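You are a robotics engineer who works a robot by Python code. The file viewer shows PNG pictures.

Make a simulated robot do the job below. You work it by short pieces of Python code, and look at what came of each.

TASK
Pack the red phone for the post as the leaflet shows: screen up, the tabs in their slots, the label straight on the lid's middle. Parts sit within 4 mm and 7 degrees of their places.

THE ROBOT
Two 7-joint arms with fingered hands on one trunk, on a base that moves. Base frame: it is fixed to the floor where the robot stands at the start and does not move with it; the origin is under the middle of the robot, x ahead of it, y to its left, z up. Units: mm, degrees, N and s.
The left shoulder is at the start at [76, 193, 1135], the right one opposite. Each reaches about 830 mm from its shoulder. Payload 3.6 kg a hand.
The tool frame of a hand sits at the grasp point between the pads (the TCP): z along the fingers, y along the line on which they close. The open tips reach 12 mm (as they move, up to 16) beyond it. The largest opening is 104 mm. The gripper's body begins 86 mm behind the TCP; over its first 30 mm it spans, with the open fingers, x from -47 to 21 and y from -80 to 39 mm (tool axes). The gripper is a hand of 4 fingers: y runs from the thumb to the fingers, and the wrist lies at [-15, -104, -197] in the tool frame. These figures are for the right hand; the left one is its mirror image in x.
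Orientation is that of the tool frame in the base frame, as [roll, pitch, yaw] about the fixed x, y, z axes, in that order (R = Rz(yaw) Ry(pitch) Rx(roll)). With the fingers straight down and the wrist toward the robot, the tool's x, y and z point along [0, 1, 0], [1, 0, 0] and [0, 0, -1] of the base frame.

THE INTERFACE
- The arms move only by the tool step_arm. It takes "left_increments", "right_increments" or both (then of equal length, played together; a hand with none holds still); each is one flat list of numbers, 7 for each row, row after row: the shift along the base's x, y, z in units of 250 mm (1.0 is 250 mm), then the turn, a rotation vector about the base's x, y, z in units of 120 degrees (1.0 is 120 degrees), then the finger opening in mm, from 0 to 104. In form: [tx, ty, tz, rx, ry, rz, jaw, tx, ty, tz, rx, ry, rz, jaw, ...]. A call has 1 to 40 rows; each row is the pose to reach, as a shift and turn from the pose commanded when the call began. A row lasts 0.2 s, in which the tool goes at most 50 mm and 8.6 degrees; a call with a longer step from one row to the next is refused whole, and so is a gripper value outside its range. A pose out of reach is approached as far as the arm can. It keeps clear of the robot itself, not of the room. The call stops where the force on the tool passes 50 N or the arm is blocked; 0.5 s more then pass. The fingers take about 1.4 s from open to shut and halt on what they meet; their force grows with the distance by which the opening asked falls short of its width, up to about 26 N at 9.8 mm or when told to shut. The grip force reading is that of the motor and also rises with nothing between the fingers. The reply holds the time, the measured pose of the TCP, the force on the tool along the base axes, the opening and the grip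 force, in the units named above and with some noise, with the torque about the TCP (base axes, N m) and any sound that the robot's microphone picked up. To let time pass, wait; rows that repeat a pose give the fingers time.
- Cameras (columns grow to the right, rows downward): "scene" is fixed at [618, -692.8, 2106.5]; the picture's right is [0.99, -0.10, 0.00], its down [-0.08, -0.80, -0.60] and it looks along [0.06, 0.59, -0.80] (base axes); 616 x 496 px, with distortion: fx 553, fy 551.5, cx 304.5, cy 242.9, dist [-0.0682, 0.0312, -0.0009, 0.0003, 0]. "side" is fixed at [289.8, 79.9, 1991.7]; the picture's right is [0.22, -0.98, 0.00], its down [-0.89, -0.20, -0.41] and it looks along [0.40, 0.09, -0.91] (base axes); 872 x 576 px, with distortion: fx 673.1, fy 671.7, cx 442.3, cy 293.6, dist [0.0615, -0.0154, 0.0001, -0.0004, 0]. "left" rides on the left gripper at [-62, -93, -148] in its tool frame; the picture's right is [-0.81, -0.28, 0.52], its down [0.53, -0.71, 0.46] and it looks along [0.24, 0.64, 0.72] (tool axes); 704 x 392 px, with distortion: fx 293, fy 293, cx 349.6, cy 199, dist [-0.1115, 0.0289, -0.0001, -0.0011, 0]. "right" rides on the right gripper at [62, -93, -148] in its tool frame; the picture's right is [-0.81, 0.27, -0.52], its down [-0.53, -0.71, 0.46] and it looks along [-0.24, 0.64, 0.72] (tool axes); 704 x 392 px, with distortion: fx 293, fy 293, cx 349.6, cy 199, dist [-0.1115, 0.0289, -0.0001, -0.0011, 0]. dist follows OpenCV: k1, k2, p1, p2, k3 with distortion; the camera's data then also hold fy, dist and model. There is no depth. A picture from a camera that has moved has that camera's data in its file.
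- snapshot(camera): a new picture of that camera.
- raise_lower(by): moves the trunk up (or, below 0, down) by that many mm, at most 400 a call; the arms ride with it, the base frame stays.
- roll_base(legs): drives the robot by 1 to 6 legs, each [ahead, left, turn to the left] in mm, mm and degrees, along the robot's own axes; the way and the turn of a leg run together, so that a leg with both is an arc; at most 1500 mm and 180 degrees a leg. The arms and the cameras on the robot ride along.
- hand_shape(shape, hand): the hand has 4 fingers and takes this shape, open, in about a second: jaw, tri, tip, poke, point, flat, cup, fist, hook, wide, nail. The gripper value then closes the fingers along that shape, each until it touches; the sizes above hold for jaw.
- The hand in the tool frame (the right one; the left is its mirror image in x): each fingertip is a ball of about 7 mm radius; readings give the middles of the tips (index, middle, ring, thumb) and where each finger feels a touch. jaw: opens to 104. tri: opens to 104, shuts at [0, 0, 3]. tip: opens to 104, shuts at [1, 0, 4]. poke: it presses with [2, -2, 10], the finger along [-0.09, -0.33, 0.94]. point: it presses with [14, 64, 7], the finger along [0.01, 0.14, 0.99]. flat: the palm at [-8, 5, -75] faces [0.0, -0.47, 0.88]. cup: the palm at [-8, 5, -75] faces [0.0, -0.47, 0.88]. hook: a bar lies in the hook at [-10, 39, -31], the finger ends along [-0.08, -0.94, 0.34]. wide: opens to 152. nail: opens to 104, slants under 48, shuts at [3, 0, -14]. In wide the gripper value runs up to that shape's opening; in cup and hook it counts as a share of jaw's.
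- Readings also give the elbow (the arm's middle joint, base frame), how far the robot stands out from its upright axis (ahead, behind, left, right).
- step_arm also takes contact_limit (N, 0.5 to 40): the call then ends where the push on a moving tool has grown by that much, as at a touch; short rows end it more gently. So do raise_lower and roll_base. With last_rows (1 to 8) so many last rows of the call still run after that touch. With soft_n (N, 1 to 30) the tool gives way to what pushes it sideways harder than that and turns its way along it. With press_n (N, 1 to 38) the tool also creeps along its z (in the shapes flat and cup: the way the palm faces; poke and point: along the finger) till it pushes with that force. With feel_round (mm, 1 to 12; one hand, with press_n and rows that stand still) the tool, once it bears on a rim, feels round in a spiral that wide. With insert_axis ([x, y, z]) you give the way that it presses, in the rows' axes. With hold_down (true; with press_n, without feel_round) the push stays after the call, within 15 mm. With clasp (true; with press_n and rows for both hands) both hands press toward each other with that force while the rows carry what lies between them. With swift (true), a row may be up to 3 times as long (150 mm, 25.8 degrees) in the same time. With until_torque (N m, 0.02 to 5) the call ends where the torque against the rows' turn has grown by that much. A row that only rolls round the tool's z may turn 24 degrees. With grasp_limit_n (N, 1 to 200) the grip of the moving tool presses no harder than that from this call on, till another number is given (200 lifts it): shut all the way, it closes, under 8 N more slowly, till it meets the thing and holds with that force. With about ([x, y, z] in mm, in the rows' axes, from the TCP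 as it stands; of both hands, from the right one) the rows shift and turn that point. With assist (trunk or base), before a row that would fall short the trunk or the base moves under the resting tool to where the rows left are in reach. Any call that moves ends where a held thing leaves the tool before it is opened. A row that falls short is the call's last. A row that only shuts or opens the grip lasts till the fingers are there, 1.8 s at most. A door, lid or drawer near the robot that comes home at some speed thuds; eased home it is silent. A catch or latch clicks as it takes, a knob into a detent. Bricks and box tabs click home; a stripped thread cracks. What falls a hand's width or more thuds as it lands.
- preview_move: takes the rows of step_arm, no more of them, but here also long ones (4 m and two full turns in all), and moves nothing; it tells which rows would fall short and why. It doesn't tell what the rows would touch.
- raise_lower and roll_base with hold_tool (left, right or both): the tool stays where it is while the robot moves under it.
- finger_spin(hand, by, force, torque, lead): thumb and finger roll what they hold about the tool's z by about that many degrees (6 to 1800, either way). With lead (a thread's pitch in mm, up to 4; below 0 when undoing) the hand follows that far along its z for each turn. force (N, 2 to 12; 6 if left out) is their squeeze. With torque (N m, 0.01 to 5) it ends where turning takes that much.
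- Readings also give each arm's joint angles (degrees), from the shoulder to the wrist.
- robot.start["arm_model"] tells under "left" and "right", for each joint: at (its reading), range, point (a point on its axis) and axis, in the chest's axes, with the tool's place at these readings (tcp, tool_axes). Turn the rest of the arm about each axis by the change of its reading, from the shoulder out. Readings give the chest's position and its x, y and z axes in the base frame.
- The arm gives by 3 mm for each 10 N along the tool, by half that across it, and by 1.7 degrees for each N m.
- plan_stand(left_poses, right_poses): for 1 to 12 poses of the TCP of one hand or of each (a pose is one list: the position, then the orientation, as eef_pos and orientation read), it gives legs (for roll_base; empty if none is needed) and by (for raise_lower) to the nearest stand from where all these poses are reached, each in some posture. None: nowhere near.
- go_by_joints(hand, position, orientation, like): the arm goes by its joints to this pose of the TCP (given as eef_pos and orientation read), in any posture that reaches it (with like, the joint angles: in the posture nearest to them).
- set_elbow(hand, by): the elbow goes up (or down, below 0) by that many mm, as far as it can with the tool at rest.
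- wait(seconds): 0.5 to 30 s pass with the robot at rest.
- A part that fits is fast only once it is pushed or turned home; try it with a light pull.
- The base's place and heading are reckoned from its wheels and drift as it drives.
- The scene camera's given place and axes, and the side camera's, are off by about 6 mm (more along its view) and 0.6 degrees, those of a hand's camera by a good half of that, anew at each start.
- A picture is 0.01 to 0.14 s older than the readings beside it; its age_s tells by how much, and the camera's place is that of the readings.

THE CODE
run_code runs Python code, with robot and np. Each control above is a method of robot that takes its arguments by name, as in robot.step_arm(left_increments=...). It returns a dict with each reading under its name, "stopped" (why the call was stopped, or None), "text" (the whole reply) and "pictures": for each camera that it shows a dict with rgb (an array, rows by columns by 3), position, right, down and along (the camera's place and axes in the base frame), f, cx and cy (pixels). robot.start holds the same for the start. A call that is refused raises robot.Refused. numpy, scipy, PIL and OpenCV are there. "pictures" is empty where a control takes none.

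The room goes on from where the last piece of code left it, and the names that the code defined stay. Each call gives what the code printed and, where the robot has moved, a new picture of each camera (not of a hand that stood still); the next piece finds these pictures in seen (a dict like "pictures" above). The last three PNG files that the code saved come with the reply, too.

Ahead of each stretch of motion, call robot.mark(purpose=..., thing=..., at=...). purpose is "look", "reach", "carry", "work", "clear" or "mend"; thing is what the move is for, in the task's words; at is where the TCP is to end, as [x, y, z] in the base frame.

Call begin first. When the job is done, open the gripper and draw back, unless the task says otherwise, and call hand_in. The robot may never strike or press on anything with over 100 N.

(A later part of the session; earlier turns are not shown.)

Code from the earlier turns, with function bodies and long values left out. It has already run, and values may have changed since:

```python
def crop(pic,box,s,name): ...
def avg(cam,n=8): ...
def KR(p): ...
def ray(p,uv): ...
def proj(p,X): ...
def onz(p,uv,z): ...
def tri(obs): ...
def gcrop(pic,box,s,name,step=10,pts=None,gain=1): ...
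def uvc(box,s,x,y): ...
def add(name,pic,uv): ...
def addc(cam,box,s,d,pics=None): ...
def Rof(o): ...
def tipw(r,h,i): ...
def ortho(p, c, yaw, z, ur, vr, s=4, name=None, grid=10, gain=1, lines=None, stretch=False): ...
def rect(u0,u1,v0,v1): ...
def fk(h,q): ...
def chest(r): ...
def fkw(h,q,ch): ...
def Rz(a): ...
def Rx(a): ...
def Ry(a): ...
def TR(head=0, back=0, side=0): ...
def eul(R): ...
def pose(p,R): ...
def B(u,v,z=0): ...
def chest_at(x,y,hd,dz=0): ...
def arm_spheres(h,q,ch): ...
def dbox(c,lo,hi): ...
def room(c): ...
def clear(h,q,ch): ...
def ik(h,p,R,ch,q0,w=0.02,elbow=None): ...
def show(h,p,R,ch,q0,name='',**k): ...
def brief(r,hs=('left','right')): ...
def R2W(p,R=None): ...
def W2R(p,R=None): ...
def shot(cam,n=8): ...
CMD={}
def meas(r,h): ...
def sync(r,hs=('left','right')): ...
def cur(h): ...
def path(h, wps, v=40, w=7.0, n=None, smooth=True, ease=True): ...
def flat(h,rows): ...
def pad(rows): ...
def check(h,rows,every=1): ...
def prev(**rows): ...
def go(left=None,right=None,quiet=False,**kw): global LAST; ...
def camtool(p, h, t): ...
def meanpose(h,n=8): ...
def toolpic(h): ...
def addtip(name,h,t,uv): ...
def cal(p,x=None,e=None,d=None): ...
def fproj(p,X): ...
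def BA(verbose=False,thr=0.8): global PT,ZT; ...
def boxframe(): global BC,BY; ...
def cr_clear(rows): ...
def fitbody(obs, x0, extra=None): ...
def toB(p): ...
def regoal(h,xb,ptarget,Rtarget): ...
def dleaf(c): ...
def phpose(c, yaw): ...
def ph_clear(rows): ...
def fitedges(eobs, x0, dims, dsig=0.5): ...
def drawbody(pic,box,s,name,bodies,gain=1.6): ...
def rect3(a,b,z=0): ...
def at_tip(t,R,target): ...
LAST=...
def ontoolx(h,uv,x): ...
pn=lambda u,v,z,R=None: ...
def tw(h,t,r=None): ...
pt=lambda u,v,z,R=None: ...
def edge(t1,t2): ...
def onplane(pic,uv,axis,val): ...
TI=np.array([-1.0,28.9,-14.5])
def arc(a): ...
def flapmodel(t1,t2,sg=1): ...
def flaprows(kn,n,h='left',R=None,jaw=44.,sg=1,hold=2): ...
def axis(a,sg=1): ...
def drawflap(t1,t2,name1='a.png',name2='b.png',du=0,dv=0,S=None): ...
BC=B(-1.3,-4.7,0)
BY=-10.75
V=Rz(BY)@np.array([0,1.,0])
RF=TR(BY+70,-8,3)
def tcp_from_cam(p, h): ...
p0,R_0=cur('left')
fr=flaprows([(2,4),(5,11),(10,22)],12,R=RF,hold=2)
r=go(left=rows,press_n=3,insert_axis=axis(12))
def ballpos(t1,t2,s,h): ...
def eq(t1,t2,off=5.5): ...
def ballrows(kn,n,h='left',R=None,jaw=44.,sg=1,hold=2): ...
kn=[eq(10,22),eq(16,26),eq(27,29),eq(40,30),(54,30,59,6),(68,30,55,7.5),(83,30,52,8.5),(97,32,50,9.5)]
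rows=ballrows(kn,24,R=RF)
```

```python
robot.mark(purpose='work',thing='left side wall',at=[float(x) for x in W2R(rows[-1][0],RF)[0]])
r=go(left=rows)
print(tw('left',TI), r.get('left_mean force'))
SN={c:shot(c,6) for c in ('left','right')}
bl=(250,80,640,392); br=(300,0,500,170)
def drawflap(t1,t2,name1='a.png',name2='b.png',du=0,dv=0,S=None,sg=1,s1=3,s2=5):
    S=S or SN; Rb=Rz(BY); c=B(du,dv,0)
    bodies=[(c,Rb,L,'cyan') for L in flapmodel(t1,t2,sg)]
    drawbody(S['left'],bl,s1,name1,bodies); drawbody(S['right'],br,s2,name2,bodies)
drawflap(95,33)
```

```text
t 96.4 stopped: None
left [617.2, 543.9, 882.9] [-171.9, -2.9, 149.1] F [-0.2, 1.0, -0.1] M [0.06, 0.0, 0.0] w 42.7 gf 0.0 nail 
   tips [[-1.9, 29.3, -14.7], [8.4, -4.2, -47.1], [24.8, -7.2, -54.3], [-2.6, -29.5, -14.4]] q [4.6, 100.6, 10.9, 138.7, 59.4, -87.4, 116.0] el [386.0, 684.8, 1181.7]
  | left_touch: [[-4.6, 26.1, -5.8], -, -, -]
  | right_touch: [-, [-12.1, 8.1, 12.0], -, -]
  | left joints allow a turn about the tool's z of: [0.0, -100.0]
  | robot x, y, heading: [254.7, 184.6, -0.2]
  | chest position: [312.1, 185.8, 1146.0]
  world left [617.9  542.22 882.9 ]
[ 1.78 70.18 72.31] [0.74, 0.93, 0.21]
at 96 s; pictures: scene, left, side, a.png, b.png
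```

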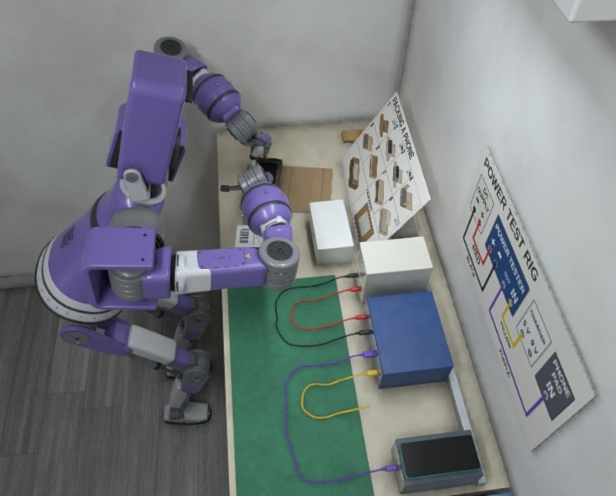

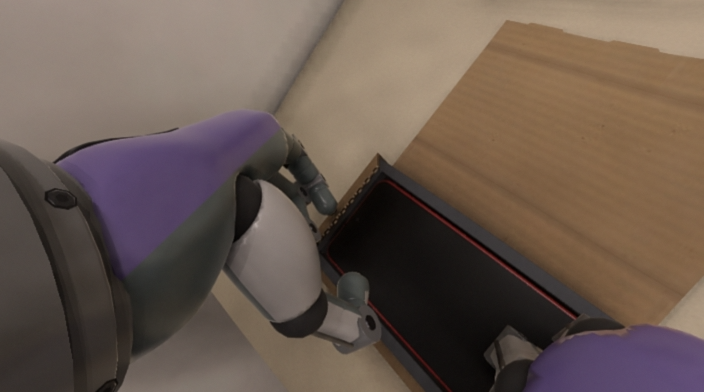

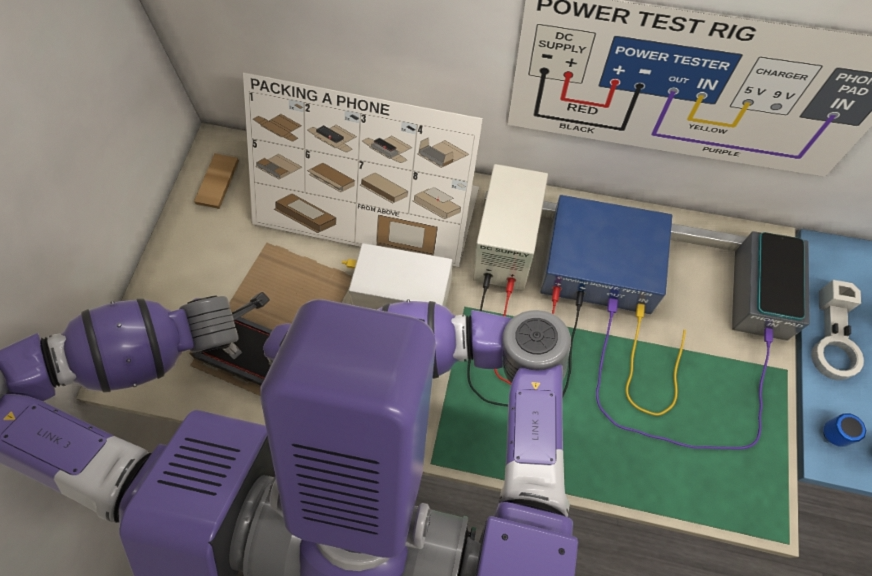

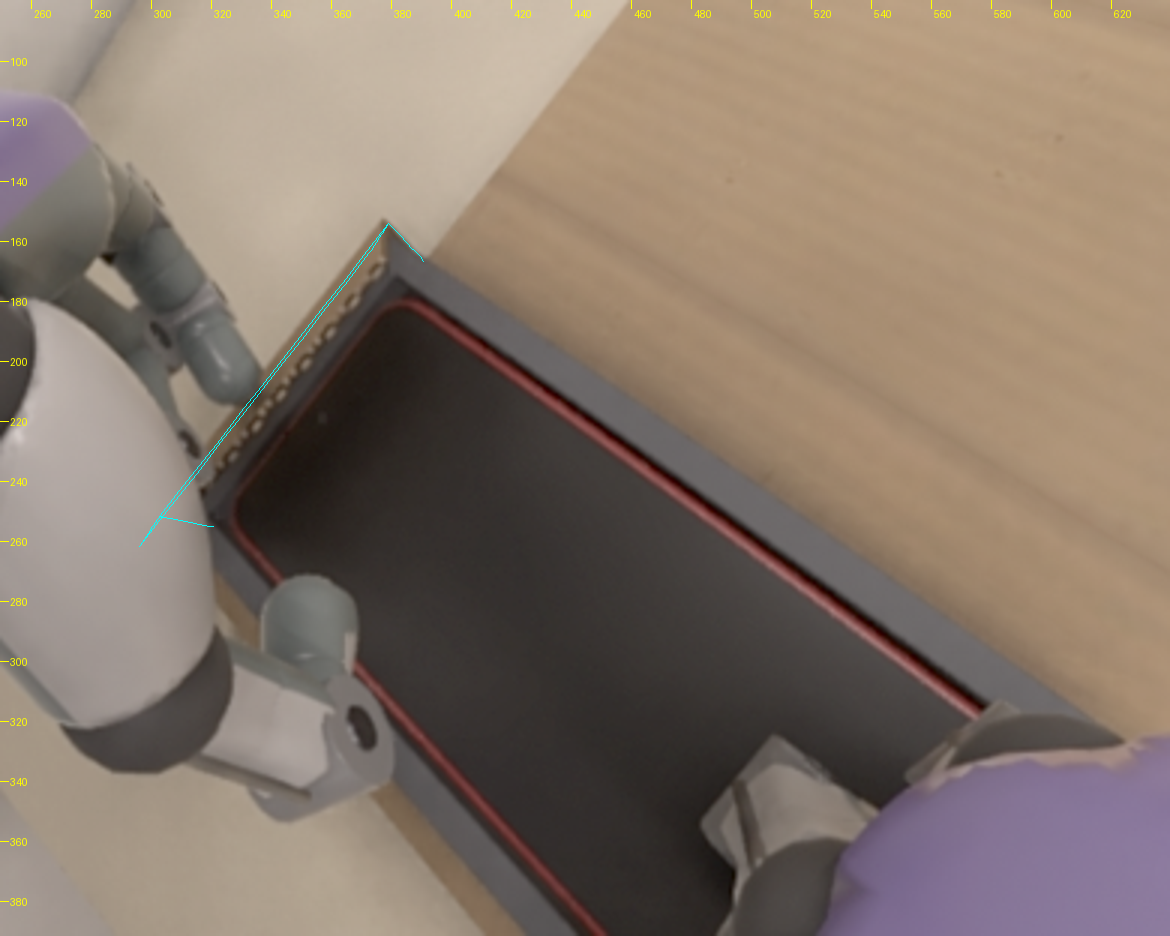

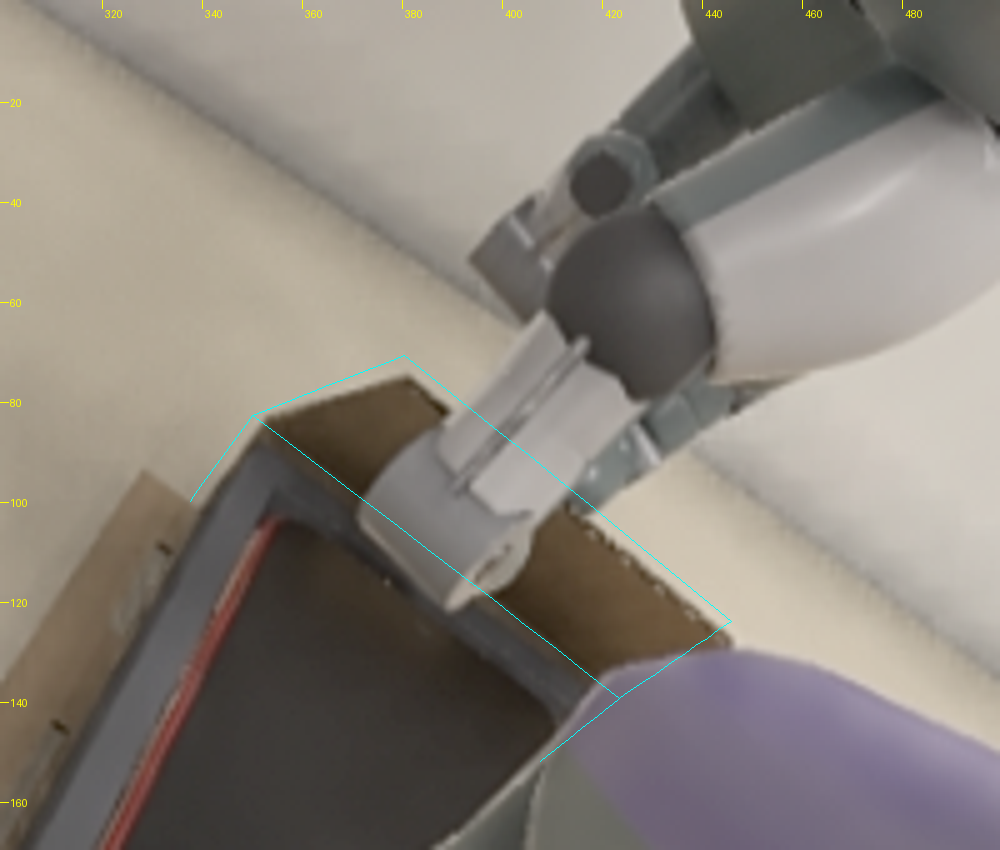

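```python
RG=TR(BY,0,0)
p0,R_0=cur('left')
rowsA=path('left',[(p0+[0,0,26]+V*2,RF,44),(B(0,22,96),TR(BY+35,-3,1),60),(B(0,15,66),RG,104)],v=22,w=7.5)
prev(left=rowsA)
for p,R,j in rowsA: print(toB(p).round(0),toB(p+R@TI).round(0),round(j))
q=np.array(LAST['left_joint angles']); ch=chest(LAST)
for p,R,j in rowsA+[(B(0,15,20),RG,0),(B(-15,75,20),RG,0)]:
    q,e=ik('left',p,R,ch,q)
print(q.round(0),e,clear('left',q,ch),fkw('left',q,ch)[2][3].round(0))
q=np.array(LAST['right_joint angles'])
for hd,pos in [(90,(0,-86,60)),(80,(-10,-100,60)),(70,(-5,-100,0)),(70,(-5,-50,60)),(70,(-5,10,70)),(70,(-5,30,30))]:
    q,e=ik('right',B(*pos),TR(BY+hd,8,0),ch,q); print(pos,q.round(0),round(e,1),clear('right',q,ch),fkw('right',q,ch)[2][3].round(0))
```

```text
left rows 12 min clearance (17, 'el', 'wall') max ik err 8.9 end q [-11.  62.  41. 140.  62. -68.  20.] elbow [ 264.  664. 1026.]
left hand would fall short: row 6, 7, 8, 9 (row 6: joint 4 at its end (1 is at the shoulder); short by 6.0 mm and 7.0 degrees; another posture of the arm reaches the last pose; with assist the robot looks for a place from which the rows are in reach)
left fingertips at the last pose, as now bent (base frame): [[650.0, 509.0, 900.0], [619.0, 525.0, 934.0], [619.0, 541.0, 942.0], [592.0, 519.0, 902.0]]
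[-10.  42.  73.] [ 1. 70. 84.] 44
[-10.  41.  84.] [ 3. 69. 95.] 45
[-8. 38. 90.] [  8.  64. 100.] 48
[-6. 34. 91.] [ 13.  57. 103.] 51
[-4. 29. 93.] [ 18.  50. 105.] 55
[-2. 25. 94.] [ 22.  43. 107.] 58
[-0. 22. 93.] [ 25.  37. 106.] 63
[ 0. 20. 88.] [ 27.  32. 101.] 72
[-0. 19. 81.] [28. 27. 95.] 81
[-0. 17. 75.] [29. 22. 89.] 90
[ 0. 16. 70.] [29. 17. 84.] 99
[ 0. 15. 66.] [29. 14. 80.] 104
[-15.  56.  43. 128.  65. -61.   3.] 0.0072357714809234246 [(58, 'el', 'wall'), (62, 'h3', 'table'), (69, 'fa', 'wall')] [ 234.  649. 1011.]
(0, -86, 60) [ 110.    4.  -95.  108. -125.   48. -146.] 0.0 [(66, 'h2', 'printer'), (68, 'h3', 'printer'), (83, 'h1', 'printer')] [ 636.   -3. 1076.]
(-10, -100, 60) [ 107.    5.  -93.  115. -137.   59. -131.] 0.0 [(58, 'h3', 'printer'), (61, 'h2', 'printer'), (82, 'h1', 'printer')] [ 632.   -5. 1059.]
(-5, -100, 0) [  97.    3.  -98.  112. -152.   64. -121.] 0.0 [(11, 'h2', 'printer'), (23, 'h1', 'printer'), (30, 'ball', 'printer')] [ 615.    2. 1010.]
(-5, -50, 60) [ 103.   -6.  -91.  105. -143.   67. -124.] 0.0 [(83, 'ball', 'printer'), (89, 'h2', 'printer'), (93, 'h1', 'printer')] [ 622.   51. 1045.]
(-5, 10, 70) [ 104.  -16.  -90.   90. -140.   64. -128.] 0.0 [(94, 'ball', 'printer'), (104, 'el', 'printer'), (105, 'fa', 'printer')] [ 610.  105. 1055.]
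(-5, 30, 30) [ 100.  -19.  -93.   82. -143.   59. -129.] 0.0 [(60, 'ball', 'printer'), (70, 'h3', 'table'), (79, 'fa', 'printer')] [ 597.  122. 1037.]
at 96 s; pictures: scene, side
```

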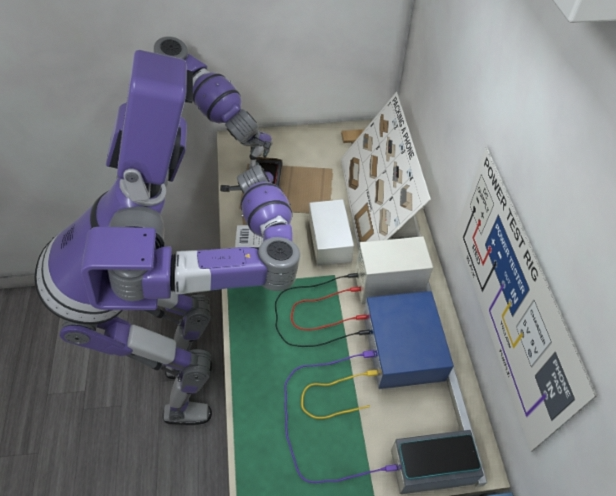

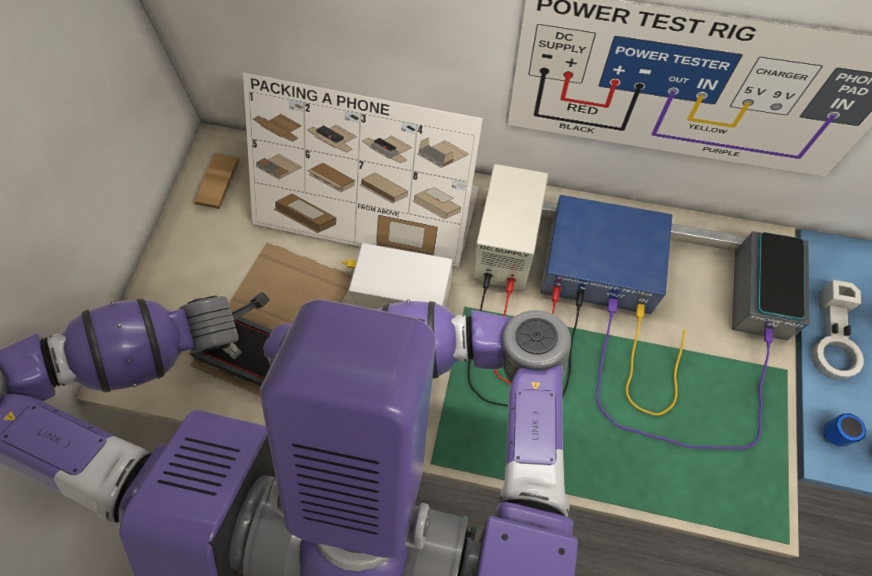

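```python
rowsA=path('left',[(p0+[0,0,24]+V*2,TR(BY+68,-10,3),44),(B(6,30,78),TR(BY+38,-12,2),56),(B(0,18,58),RG,104)],v=22,w=7.5)
prev(left=rowsA)
for p,R,j in rowsA: print(toB(p).round(0),toB(p+R@TI).round(0),toB(p+R@np.array([47,0,-30])).round(0),toB(p+R@np.array([47,40,-30])).round(0),round(j))
print(edge(88,22),edge(85,20))
```

```text
left rows 12 min clearance (17, 'el', 'wall') max ik err 0.0 end q [ -5.  58.  37. 139.  60. -71.  17.] elbow [ 263.  653. 1001.]
every row is in reach
left fingertips at the last pose, as now bent (base frame): [[650.0, 512.0, 892.0], [620.0, 528.0, 926.0], [620.0, 544.0, 934.0], [592.0, 522.0, 894.0]]
[-10.  42.  72.] [ 2. 70. 82.] [-51.  63. 104.] [-37. 100.  98.] 44
[-9. 42. 81.] [ 6. 69. 90.] [-48.  65. 113.] [-32. 101. 106.] 45
[-5. 39. 83.] [12. 65. 92.] [-41.  68. 115.] [-21. 101. 107.] 48
[-1. 36. 81.] [19. 59. 90.] [-33.  69. 113.] [ -9. 100. 105.] 51
[ 2. 33. 79.] [26. 54. 88.] [-25.  70. 111.] [  3.  97. 103.] 54
[ 5. 30. 77.] [30. 48. 85.] [-18.  70. 108.] [ 13.  94. 100.] 57
[ 5. 28. 74.] [32. 42. 83.] [-14.  70. 104.] [20. 90. 98.] 66
[ 4. 25. 70.] [32. 37. 81.] [-11.  70. 100.] [25. 86. 95.] 74
[ 3. 23. 67.] [32. 31. 79.] [-8. 69. 97.] [30. 81. 93.] 83
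[ 2. 21. 63.] [31. 26. 76.] [-5. 68. 93.] [34. 75. 91.] 91
[ 1. 19. 60.] [30. 20. 74.] [-2. 66. 90.] [38. 69. 89.] 100
[ 0. 18. 58.] [29. 17. 72.] [ 0. 65. 88.] [40. 65. 88.] 104
[77.42 83.37] [83.82 84.85]
at 96 s; pictures: scene, side
```

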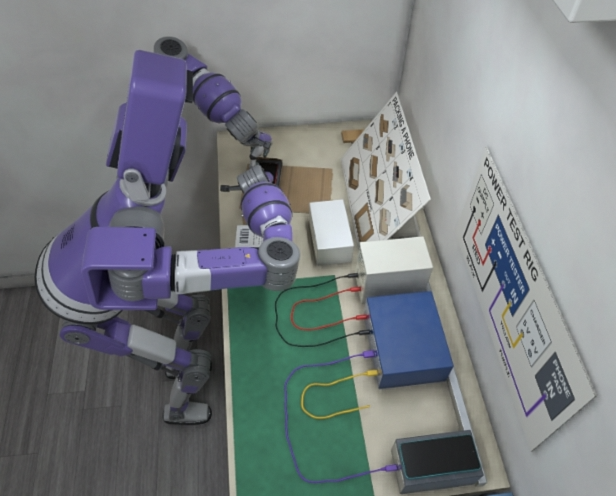

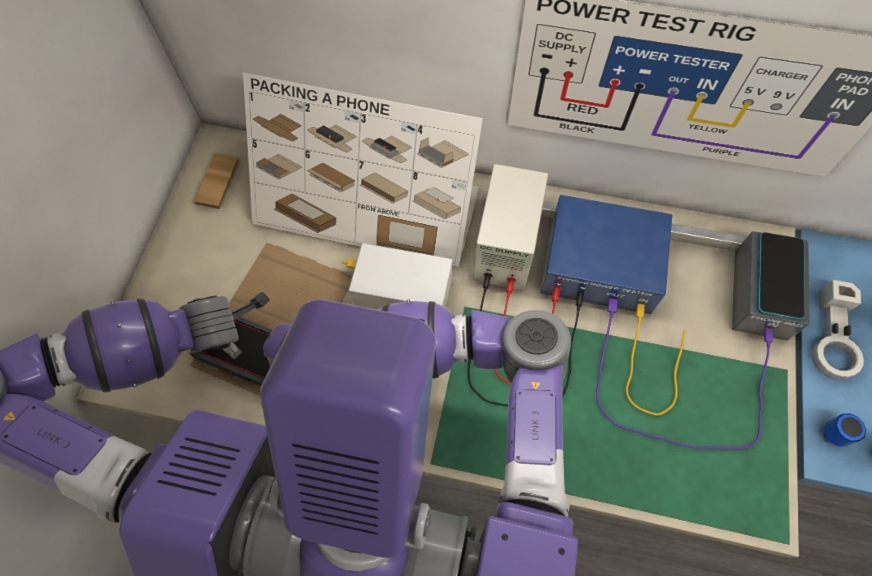

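```python
rowsA=path('left',[(p0+[0,0,28]+V*2,TR(BY+68,-11,3),44),(B(7,29,82),TR(BY+38,-14,2),56),(B(0,15,56),RG,104)],v=22,w=7.5)
t=robot.preview_move(left_increments=flat('left',rowsA))['text']; print(t)
if t.startswith('every row'):
    robot.mark(purpose='reach',thing='foam cradle',at=[float(x) for x in W2R(B(0,15,20),RG)[0]])
    r=go(left=rowsA+[rowsA[-1]])
    SN={c:shot(c,6) for c in ('left','right')}
    bl=(0,0,704,392); br=(260,0,500,200)
    drawflap(85,22,s1=2,s2=4)
```

```text
every row is in reach
left fingertips at the last pose, as now bent (base frame): [[650.0, 509.0, 890.0], [619.0, 525.0, 924.0], [619.0, 541.0, 932.0], [592.0, 519.0, 892.0]]
t 99.5 stopped: None
left [621.2, 515.4, 877.1] [180.0, -0.1, 79.5] F [0.1, -0.3, -0.5] M [0.01, 0.01, -0.05] w 100.8 gf 0.0 nail 
   tips [[-0.6, 58.1, 2.3], [8.4, -4.2, -47.1], [24.8, -7.2, -54.3], [-0.8, -59.9, 1.0]] q [-3.2, 55.3, 36.5, 139.7, 59.4, -73.9, 15.2] el [262.6, 646.2, 988.1]
  | right_touch: [-, [-11.4, 8.4, 12.0], -, -]
  | left joints allow a turn about the tool's z of: [210.0, -10.0]
  | robot x, y, heading: [254.7, 184.6, -0.2]
  | chest position: [312.1, 185.7, 1146.0]
  world left [621.88 513.72 877.1 ]
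at 99 s; pictures: scene, left, side, a.png, b.png
```

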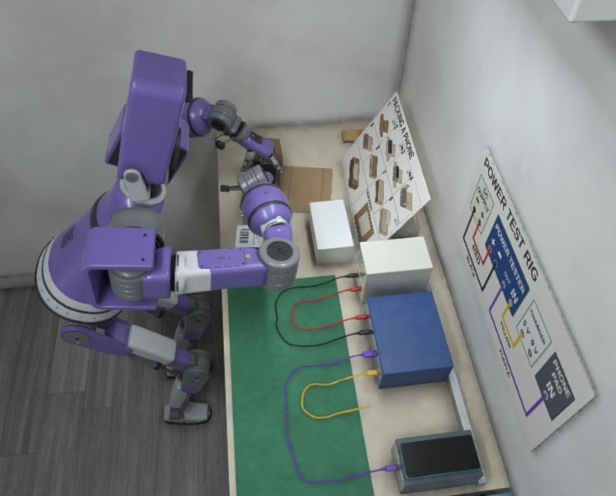

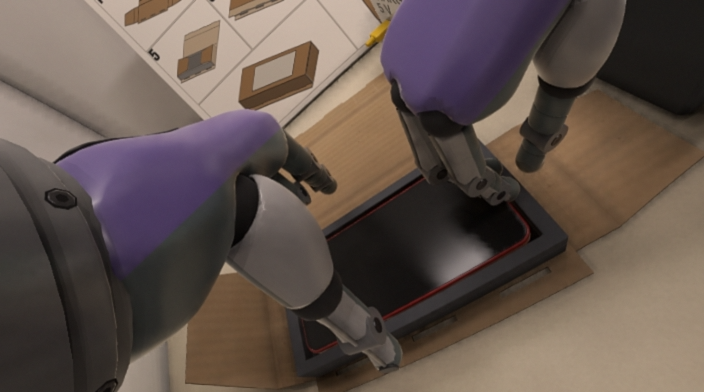

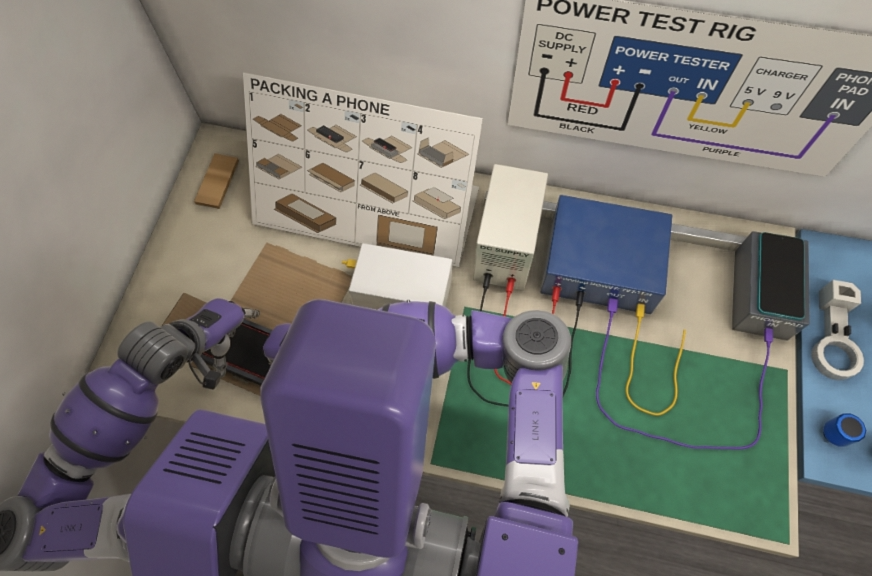

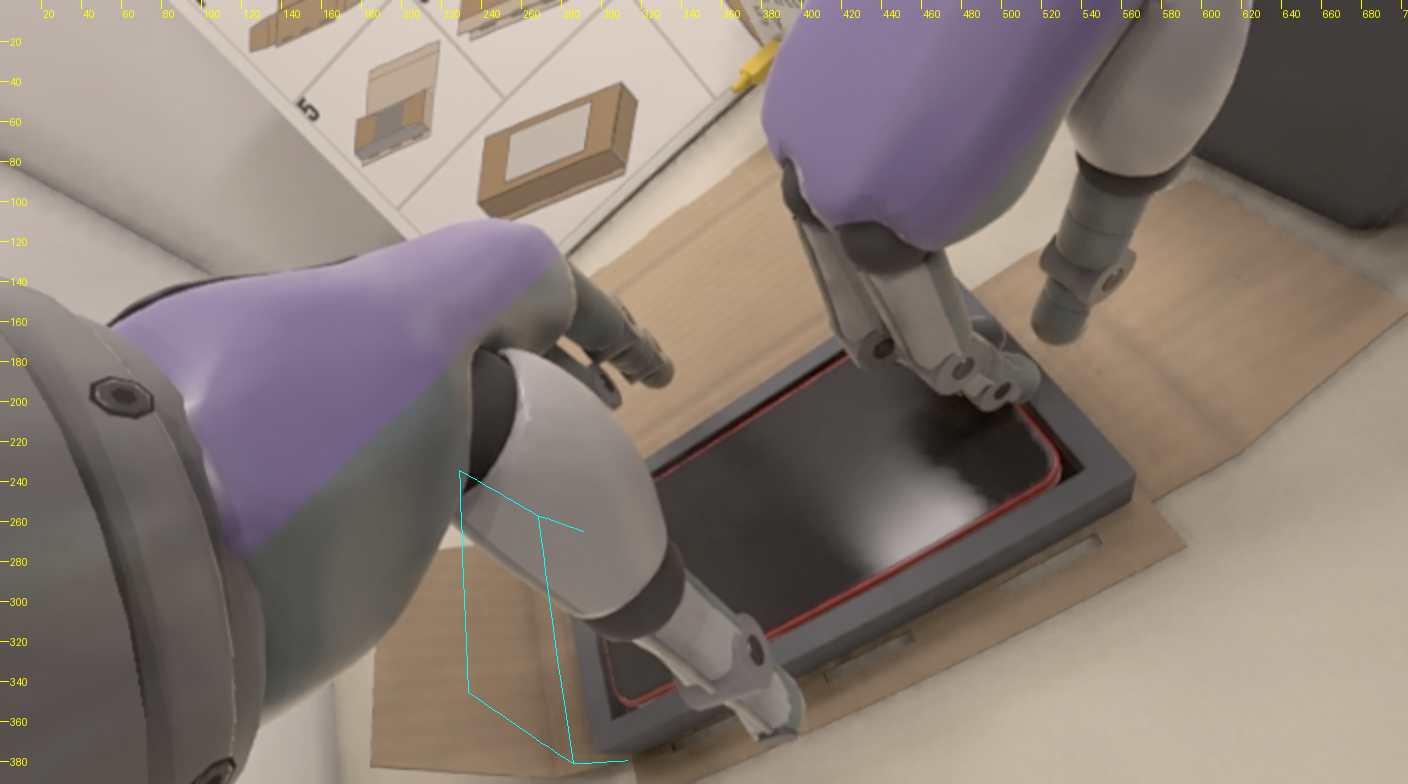

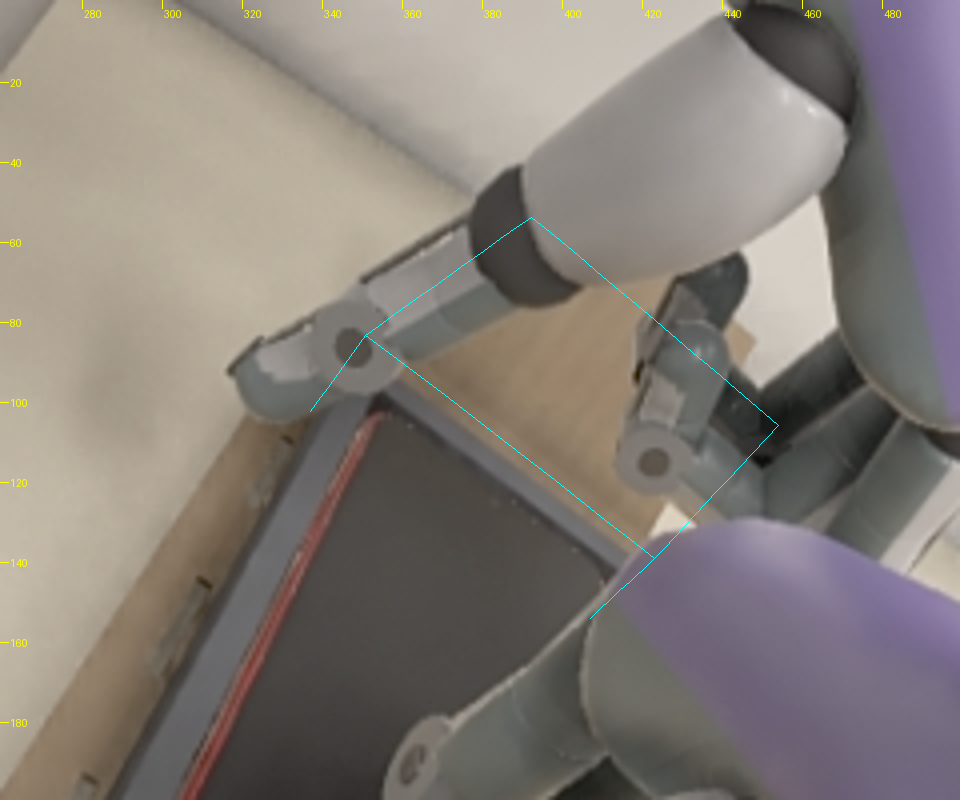

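```python
from scipy.optimize import least_squares
def fitflap(obs,x0=(70,10),sg=1):
    # obs: (pic,uv,kind,side) kind 'e' outer corner,'c' crease end; side +1 far, -1 near
    def res(x):
        a,b=np.radians([x[0],x[0]+x[1]]); c=np.array([97+27*np.cos(a),27*np.sin(a)]); e=c+60*np.array([np.cos(b),np.sin(b)]); out=[]
        for p,uv,k,sd in obs:
            X=B(sd*37,sg*e[0],e[1]) if k=='e' else B(sd*49.5,sg*c[0],c[1])
            out+=list(proj(cal(p),X)-uv)
        return out
    s=least_squares(res,x0); return s.x.round(1),np.round(s.fun,1)
x,e=fitflap([(SN['left'],uvc(bl,2,372,767),'e',-1),(SN['left'],uvc(bl,2,555,777),'c',-1),(SN['right'],uvc(br,4,754,342),'e',1)]); print(x,e)
bl=(150,220,400,392)
drawflap(*x,s1=4,s2=4)
ortho(SN['left'],BC,BY,ZT+24.2,(-70,70),(-110,110),5,'c.png',gain=1.6,lines=[[(47.5,93),(47.5,-93),(-47.5,-93),(-47.5,93),(47.5,93)]]);
```

```text
[42.1 23. ] [-1.4 -1.4 -1.   1.4 -1.3  0.7]
at 99 s; pictures: a.png, b.png, c.png
```

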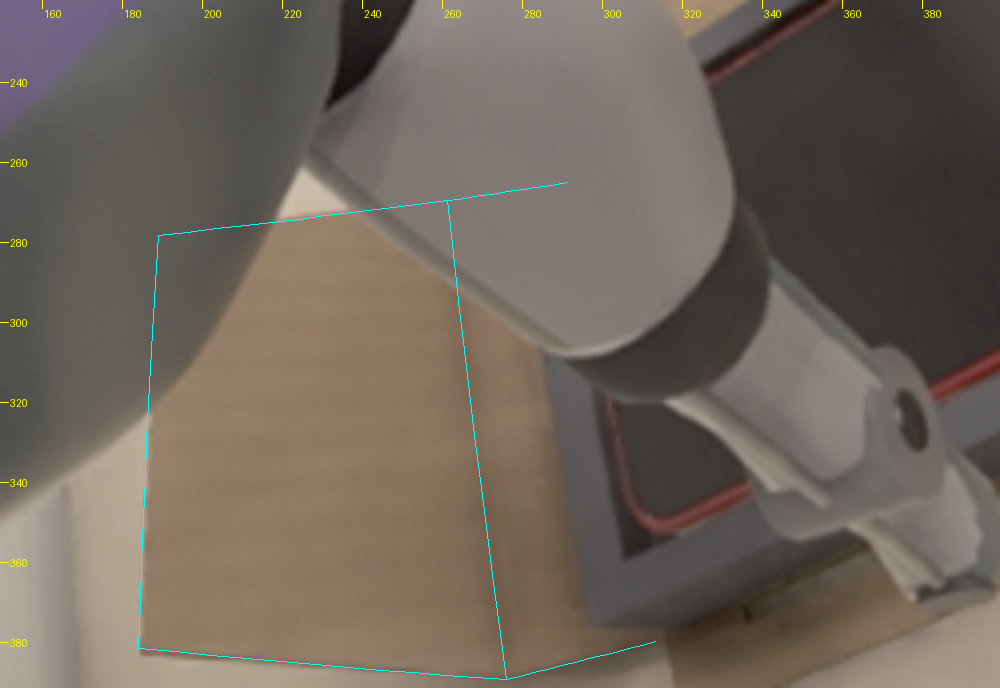

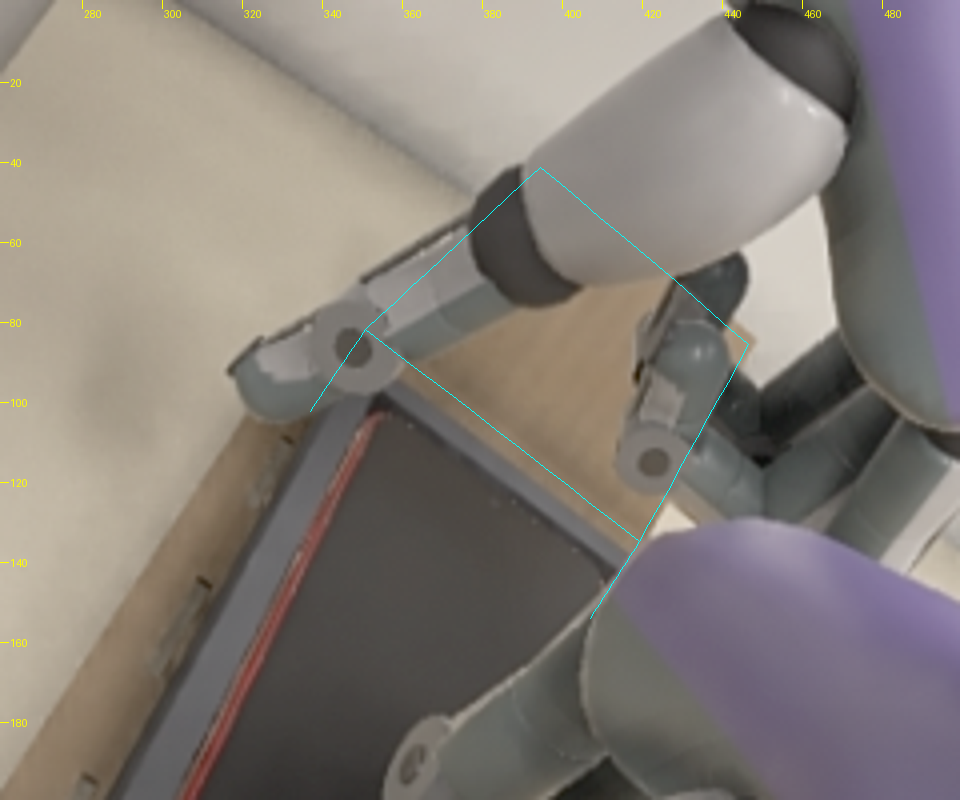

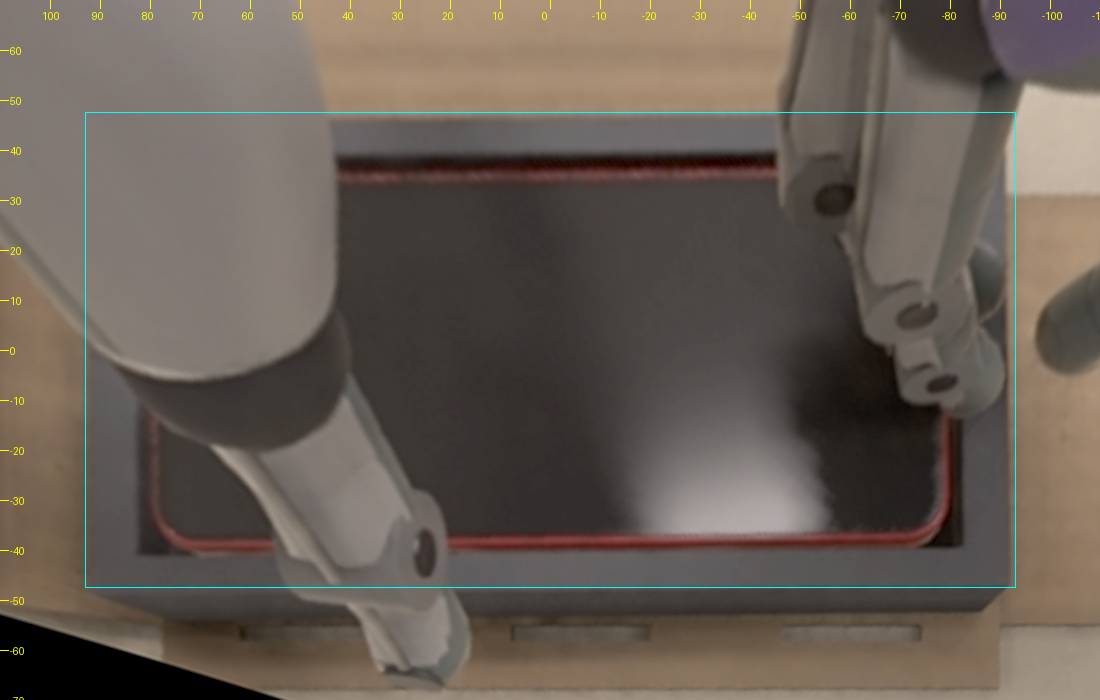

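```python
pg=B(0.7,15,18.5)
rows=path('left',[(B(0.7,15,40),RG,104),(pg,RG,104)],v=11)
rows+=[(pg,RG,104.),(pg,RG,84.)]
r=go(left=rows,grasp_limit_n=14)
print(toB(meas(r,'left')[0]))
```

```text
t 101.7 stopped: None
left [622.5, 514.9, 838.6] [179.8, -0.1, 79.5] F [0.8, 0.3, 0.8] M [-0.01, -0.16, 0.01] w 97.7 gf 7.9 nail 
   tips [[-0.1, 56.6, 2.6], [8.6, -2.5, -51.4], [24.9, -6.9, -59.7], [-0.7, -55.3, 3.4]] q [-4.3, 52.6, 30.4, 137.1, 53.5, -68.5, 13.1] el [252.1, 638.2, 972.3]
  | left_touch: [[-1.0, 49.8, -5.6], -, -, [-1.4, -46.7, -7.8]]
  | right_touch: [-, [-11.1, 8.1, 12.5], -, -]
  | left joints allow a turn about the tool's z of: [210.0, -30.0]
  | robot x, y, heading: [254.8, 184.6, -0.2]
  | chest position: [312.2, 185.7, 1146.0]
  world left [623.17 513.22 838.6 ]
[ 0.36 14.43 17.8 ]
at 102 s; pictures: scene, left, side
```

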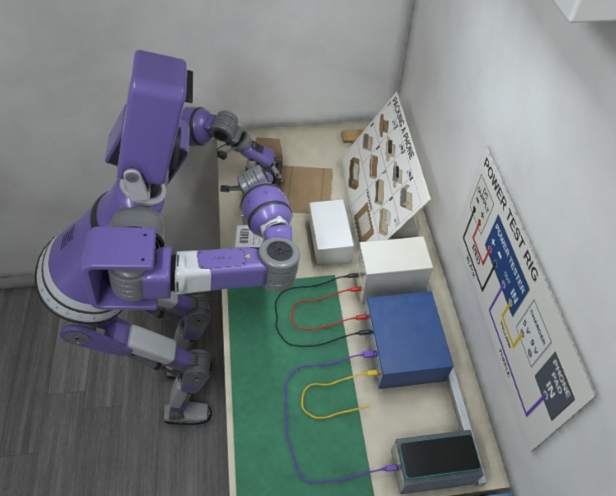

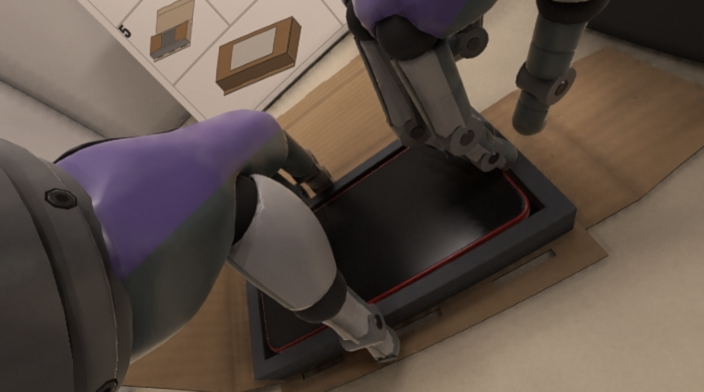

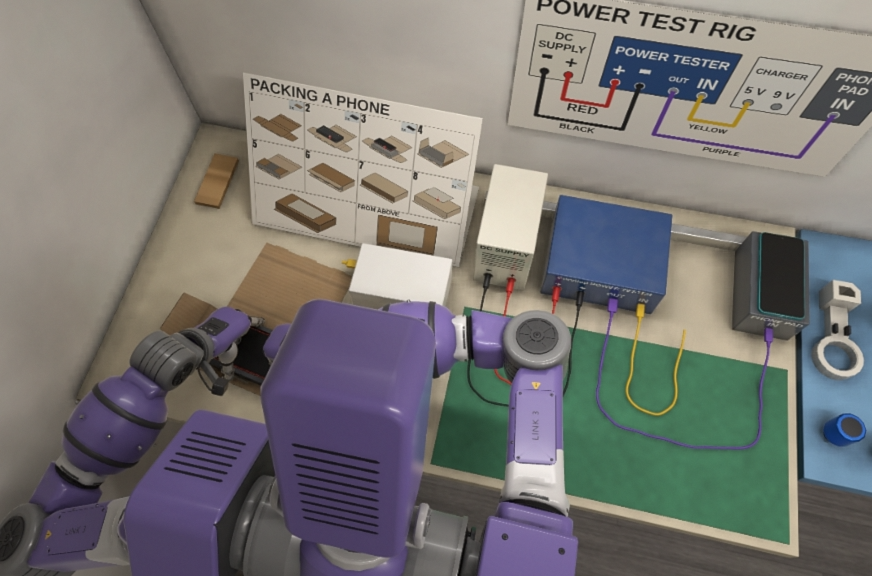

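```python
ch=chest(LAST)
TT=np.array([0.8,-30.8,-14.7])
for hd in (90,80,70):
    q=np.array(LAST['right_joint angles']); RS=TR(BY+hd,5,0)
    for pos in [(-19,-134,40),(-19,-134,7),(-19,-60,80),(-19,-10,70),(-19,5,35)]:
        q,e=ik('right',at_tip(TT,RS,B(*pos)),RS,ch,q); print(hd,pos,q.round(0),round(e,1),clear('right',q,ch))
```

```text
90 (-19, -134, 40) [ 107.    4.  -98.  110. -129.   51. -143.] 0.0 [(37, 'h2', 'printer'), (46, 'h3', 'printer'), (55, 'h1', 'printer')]
90 (-19, -134, 7) [ 103.    4. -100.  108. -133.   48. -144.] 0.0 [(13, 'h2', 'printer'), (22, 'h1', 'printer'), (36, 'h3', 'table')]
90 (-19, -60, 80) [ 110.   -9.  -92.   95. -120.   52. -149.] 0.0 [(106, 'ball', 'printer'), (109, 'h3', 'table'), (115, 'h1', 'printer')]
90 (-19, -10, 70) [ 109.  -18.  -93.   81. -118.   50. -155.] 0.0 [(98, 'ball', 'printer'), (99, 'h3', 'table'), (120, 'fa', 'printer')]
90 (-19, 5, 35) [ 105.  -21.  -96.   74. -119.   46. -157.] 0.0 [(64, 'h3', 'table'), (68, 'ball', 'printer'), (95, 'fa', 'printer')]
80 (-19, -134, 40) [ 105.    4.  -96.  112. -138.   59. -131.] 0.0 [(37, 'h2', 'printer'), (43, 'h3', 'printer'), (55, 'h1', 'printer')]
80 (-19, -134, 7) [ 101.    4.  -99.  110. -142.   56. -131.] 0.0 [(12, 'h2', 'printer'), (22, 'h1', 'printer'), (36, 'h3', 'table')]
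80 (-19, -60, 80) [ 108.   -9.  -91.   97. -130.   60. -136.] 0.0 [(102, 'ball', 'printer'), (109, 'h3', 'table'), (114, 'h2', 'printer')]
80 (-19, -10, 70) [ 107.  -18.  -92.   83. -128.   56. -141.] 0.0 [(95, 'ball', 'printer'), (99, 'h3', 'table'), (112, 'el', 'printer')]
80 (-19, 5, 35) [ 103.  -21.  -95.   76. -130.   52. -143.] 0.0 [(64, 'h3', 'table'), (66, 'ball', 'printer'), (89, 'fa', 'printer')]
70 (-19, -134, 40) [ 103.    2.  -96.  114. -144.   67. -121.] 0.0 [(36, 'h2', 'printer'), (40, 'h3', 'printer'), (55, 'h1', 'printer')]
70 (-19, -134, 7) [  99.    2.  -99.  111. -148.   64. -120.] 0.0 [(11, 'h2', 'printer'), (22, 'h1', 'printer'), (34, 'h3', 'printer')]
70 (-19, -60, 80) [ 106.  -10.  -90.   98. -137.   67. -126.] 0.0 [(99, 'ball', 'printer'), (109, 'h3', 'table'), (111, 'fa', 'printer')]
70 (-19, -10, 70) [ 105.  -19.  -91.   84. -136.   63. -129.] 0.0 [(92, 'ball', 'printer'), (99, 'h3', 'table'), (103, 'el', 'printer')]
70 (-19, 5, 35) [ 102.  -22.  -94.   78. -138.   59. -130.] 0.0 [(64, 'ball', 'printer'), (64, 'h3', 'table'), (84, 'el', 'printer')]
at 102 s; pictures: none, as the robot has not moved
```

```python
RS=TR(BY+88,5,0)
p0,_=cur('right')
rows=path('right',[(p0+[0,0,14],None,6),(B(-19,-102,58),RS,30)],v=14)
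robot.mark(purpose='reach',thing='right side flap',at=[float(x) for x in W2R(at_tip(TT,RS,B(-19,-130,7)),RS)[0]])
r=go(right=rows,quiet=True)
r=robot.hand_shape(shape='nail',hand='right'); LAST=r; CMD['right'][2]=104; brief(r,['right'])
S0=shot('left',6); PL0=meas(r,'left')
p0,R_0=cur('left'); SH=np.array([-8,64,0.])
rows=[(p0,R_0,84.)]*2+path('left',[(p0+SH,R_0,84)],v=7)+[(p0+SH,R_0,84.)]
robot.mark(purpose='work',thing='box blank',at=[float(x) for x in W2R(p0+SH,R_0)[0]])
r=go(left=rows,press_n=4)
S1=shot('left',6)
gcrop(S0,(240,40,704,392),2.5,'a.png',gain=1.8,step=20); gcrop(S1,(240,40,704,392),2.5,'b.png',gain=1.8,step=20)
```

```text
t 103.9 stopped: None
right [581.6, 403.8, 873.8] [176.0, -0.2, 167.3] F [0.1, -1.1, 0.0] M [0.03, 0.0, -0.02] w 96.9 gf 0.1 nail 
   tips [[2.1, 56.0, 2.5], [-9.5, -3.3, -42.1], [-24.8, -7.0, -54.1], [-0.1, -59.6, 2.6]] q [110.6, 3.1, -95.7, 111.9, -126.5, 54.1, -139.7] el [634.9, 2.9, 1079.7]
  | left_touch: [[-0.6, 49.3, -5.6], -, -, [-1.3, -47.8, -6.9]]
  | robot x, y, heading: [254.7, 184.6, -0.2]
  | chest position: [314.1, 185.1, 1144.6]
t 107.1 stopped: None
left [615.2, 576.9, 839.5] [-180.0, 0.0, 79.1] F [0.4, -2.0, 5.6] M [-0.05, -0.02, 0.06] w 93.7 gf 14.1 nail 
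   tips [[-1.1, 55.5, 3.0], [9.2, -3.0, -58.2], [25.0, -4.1, -66.7], [-1.9, -53.6, 3.3]] q [-9.7, 50.5, 41.8, 128.4, 64.6, -66.5, -2.0] el [232.7, 630.8, 984.8]
  | left_touch: [[-1.4, 49.2, -7.3], -, -, [-3.0, -47.0, -7.1]]
  | left joints allow a turn about the tool's z of: [200.0, -80.0]
  | robot x, y, heading: [254.7, 184.6, -0.2]
  | chest position: [314.0, 184.7, 1144.7]
  world left [615.93 575.22 839.5 ]
at 107 s; pictures: scene, right, left, side, a.png, b.png
```

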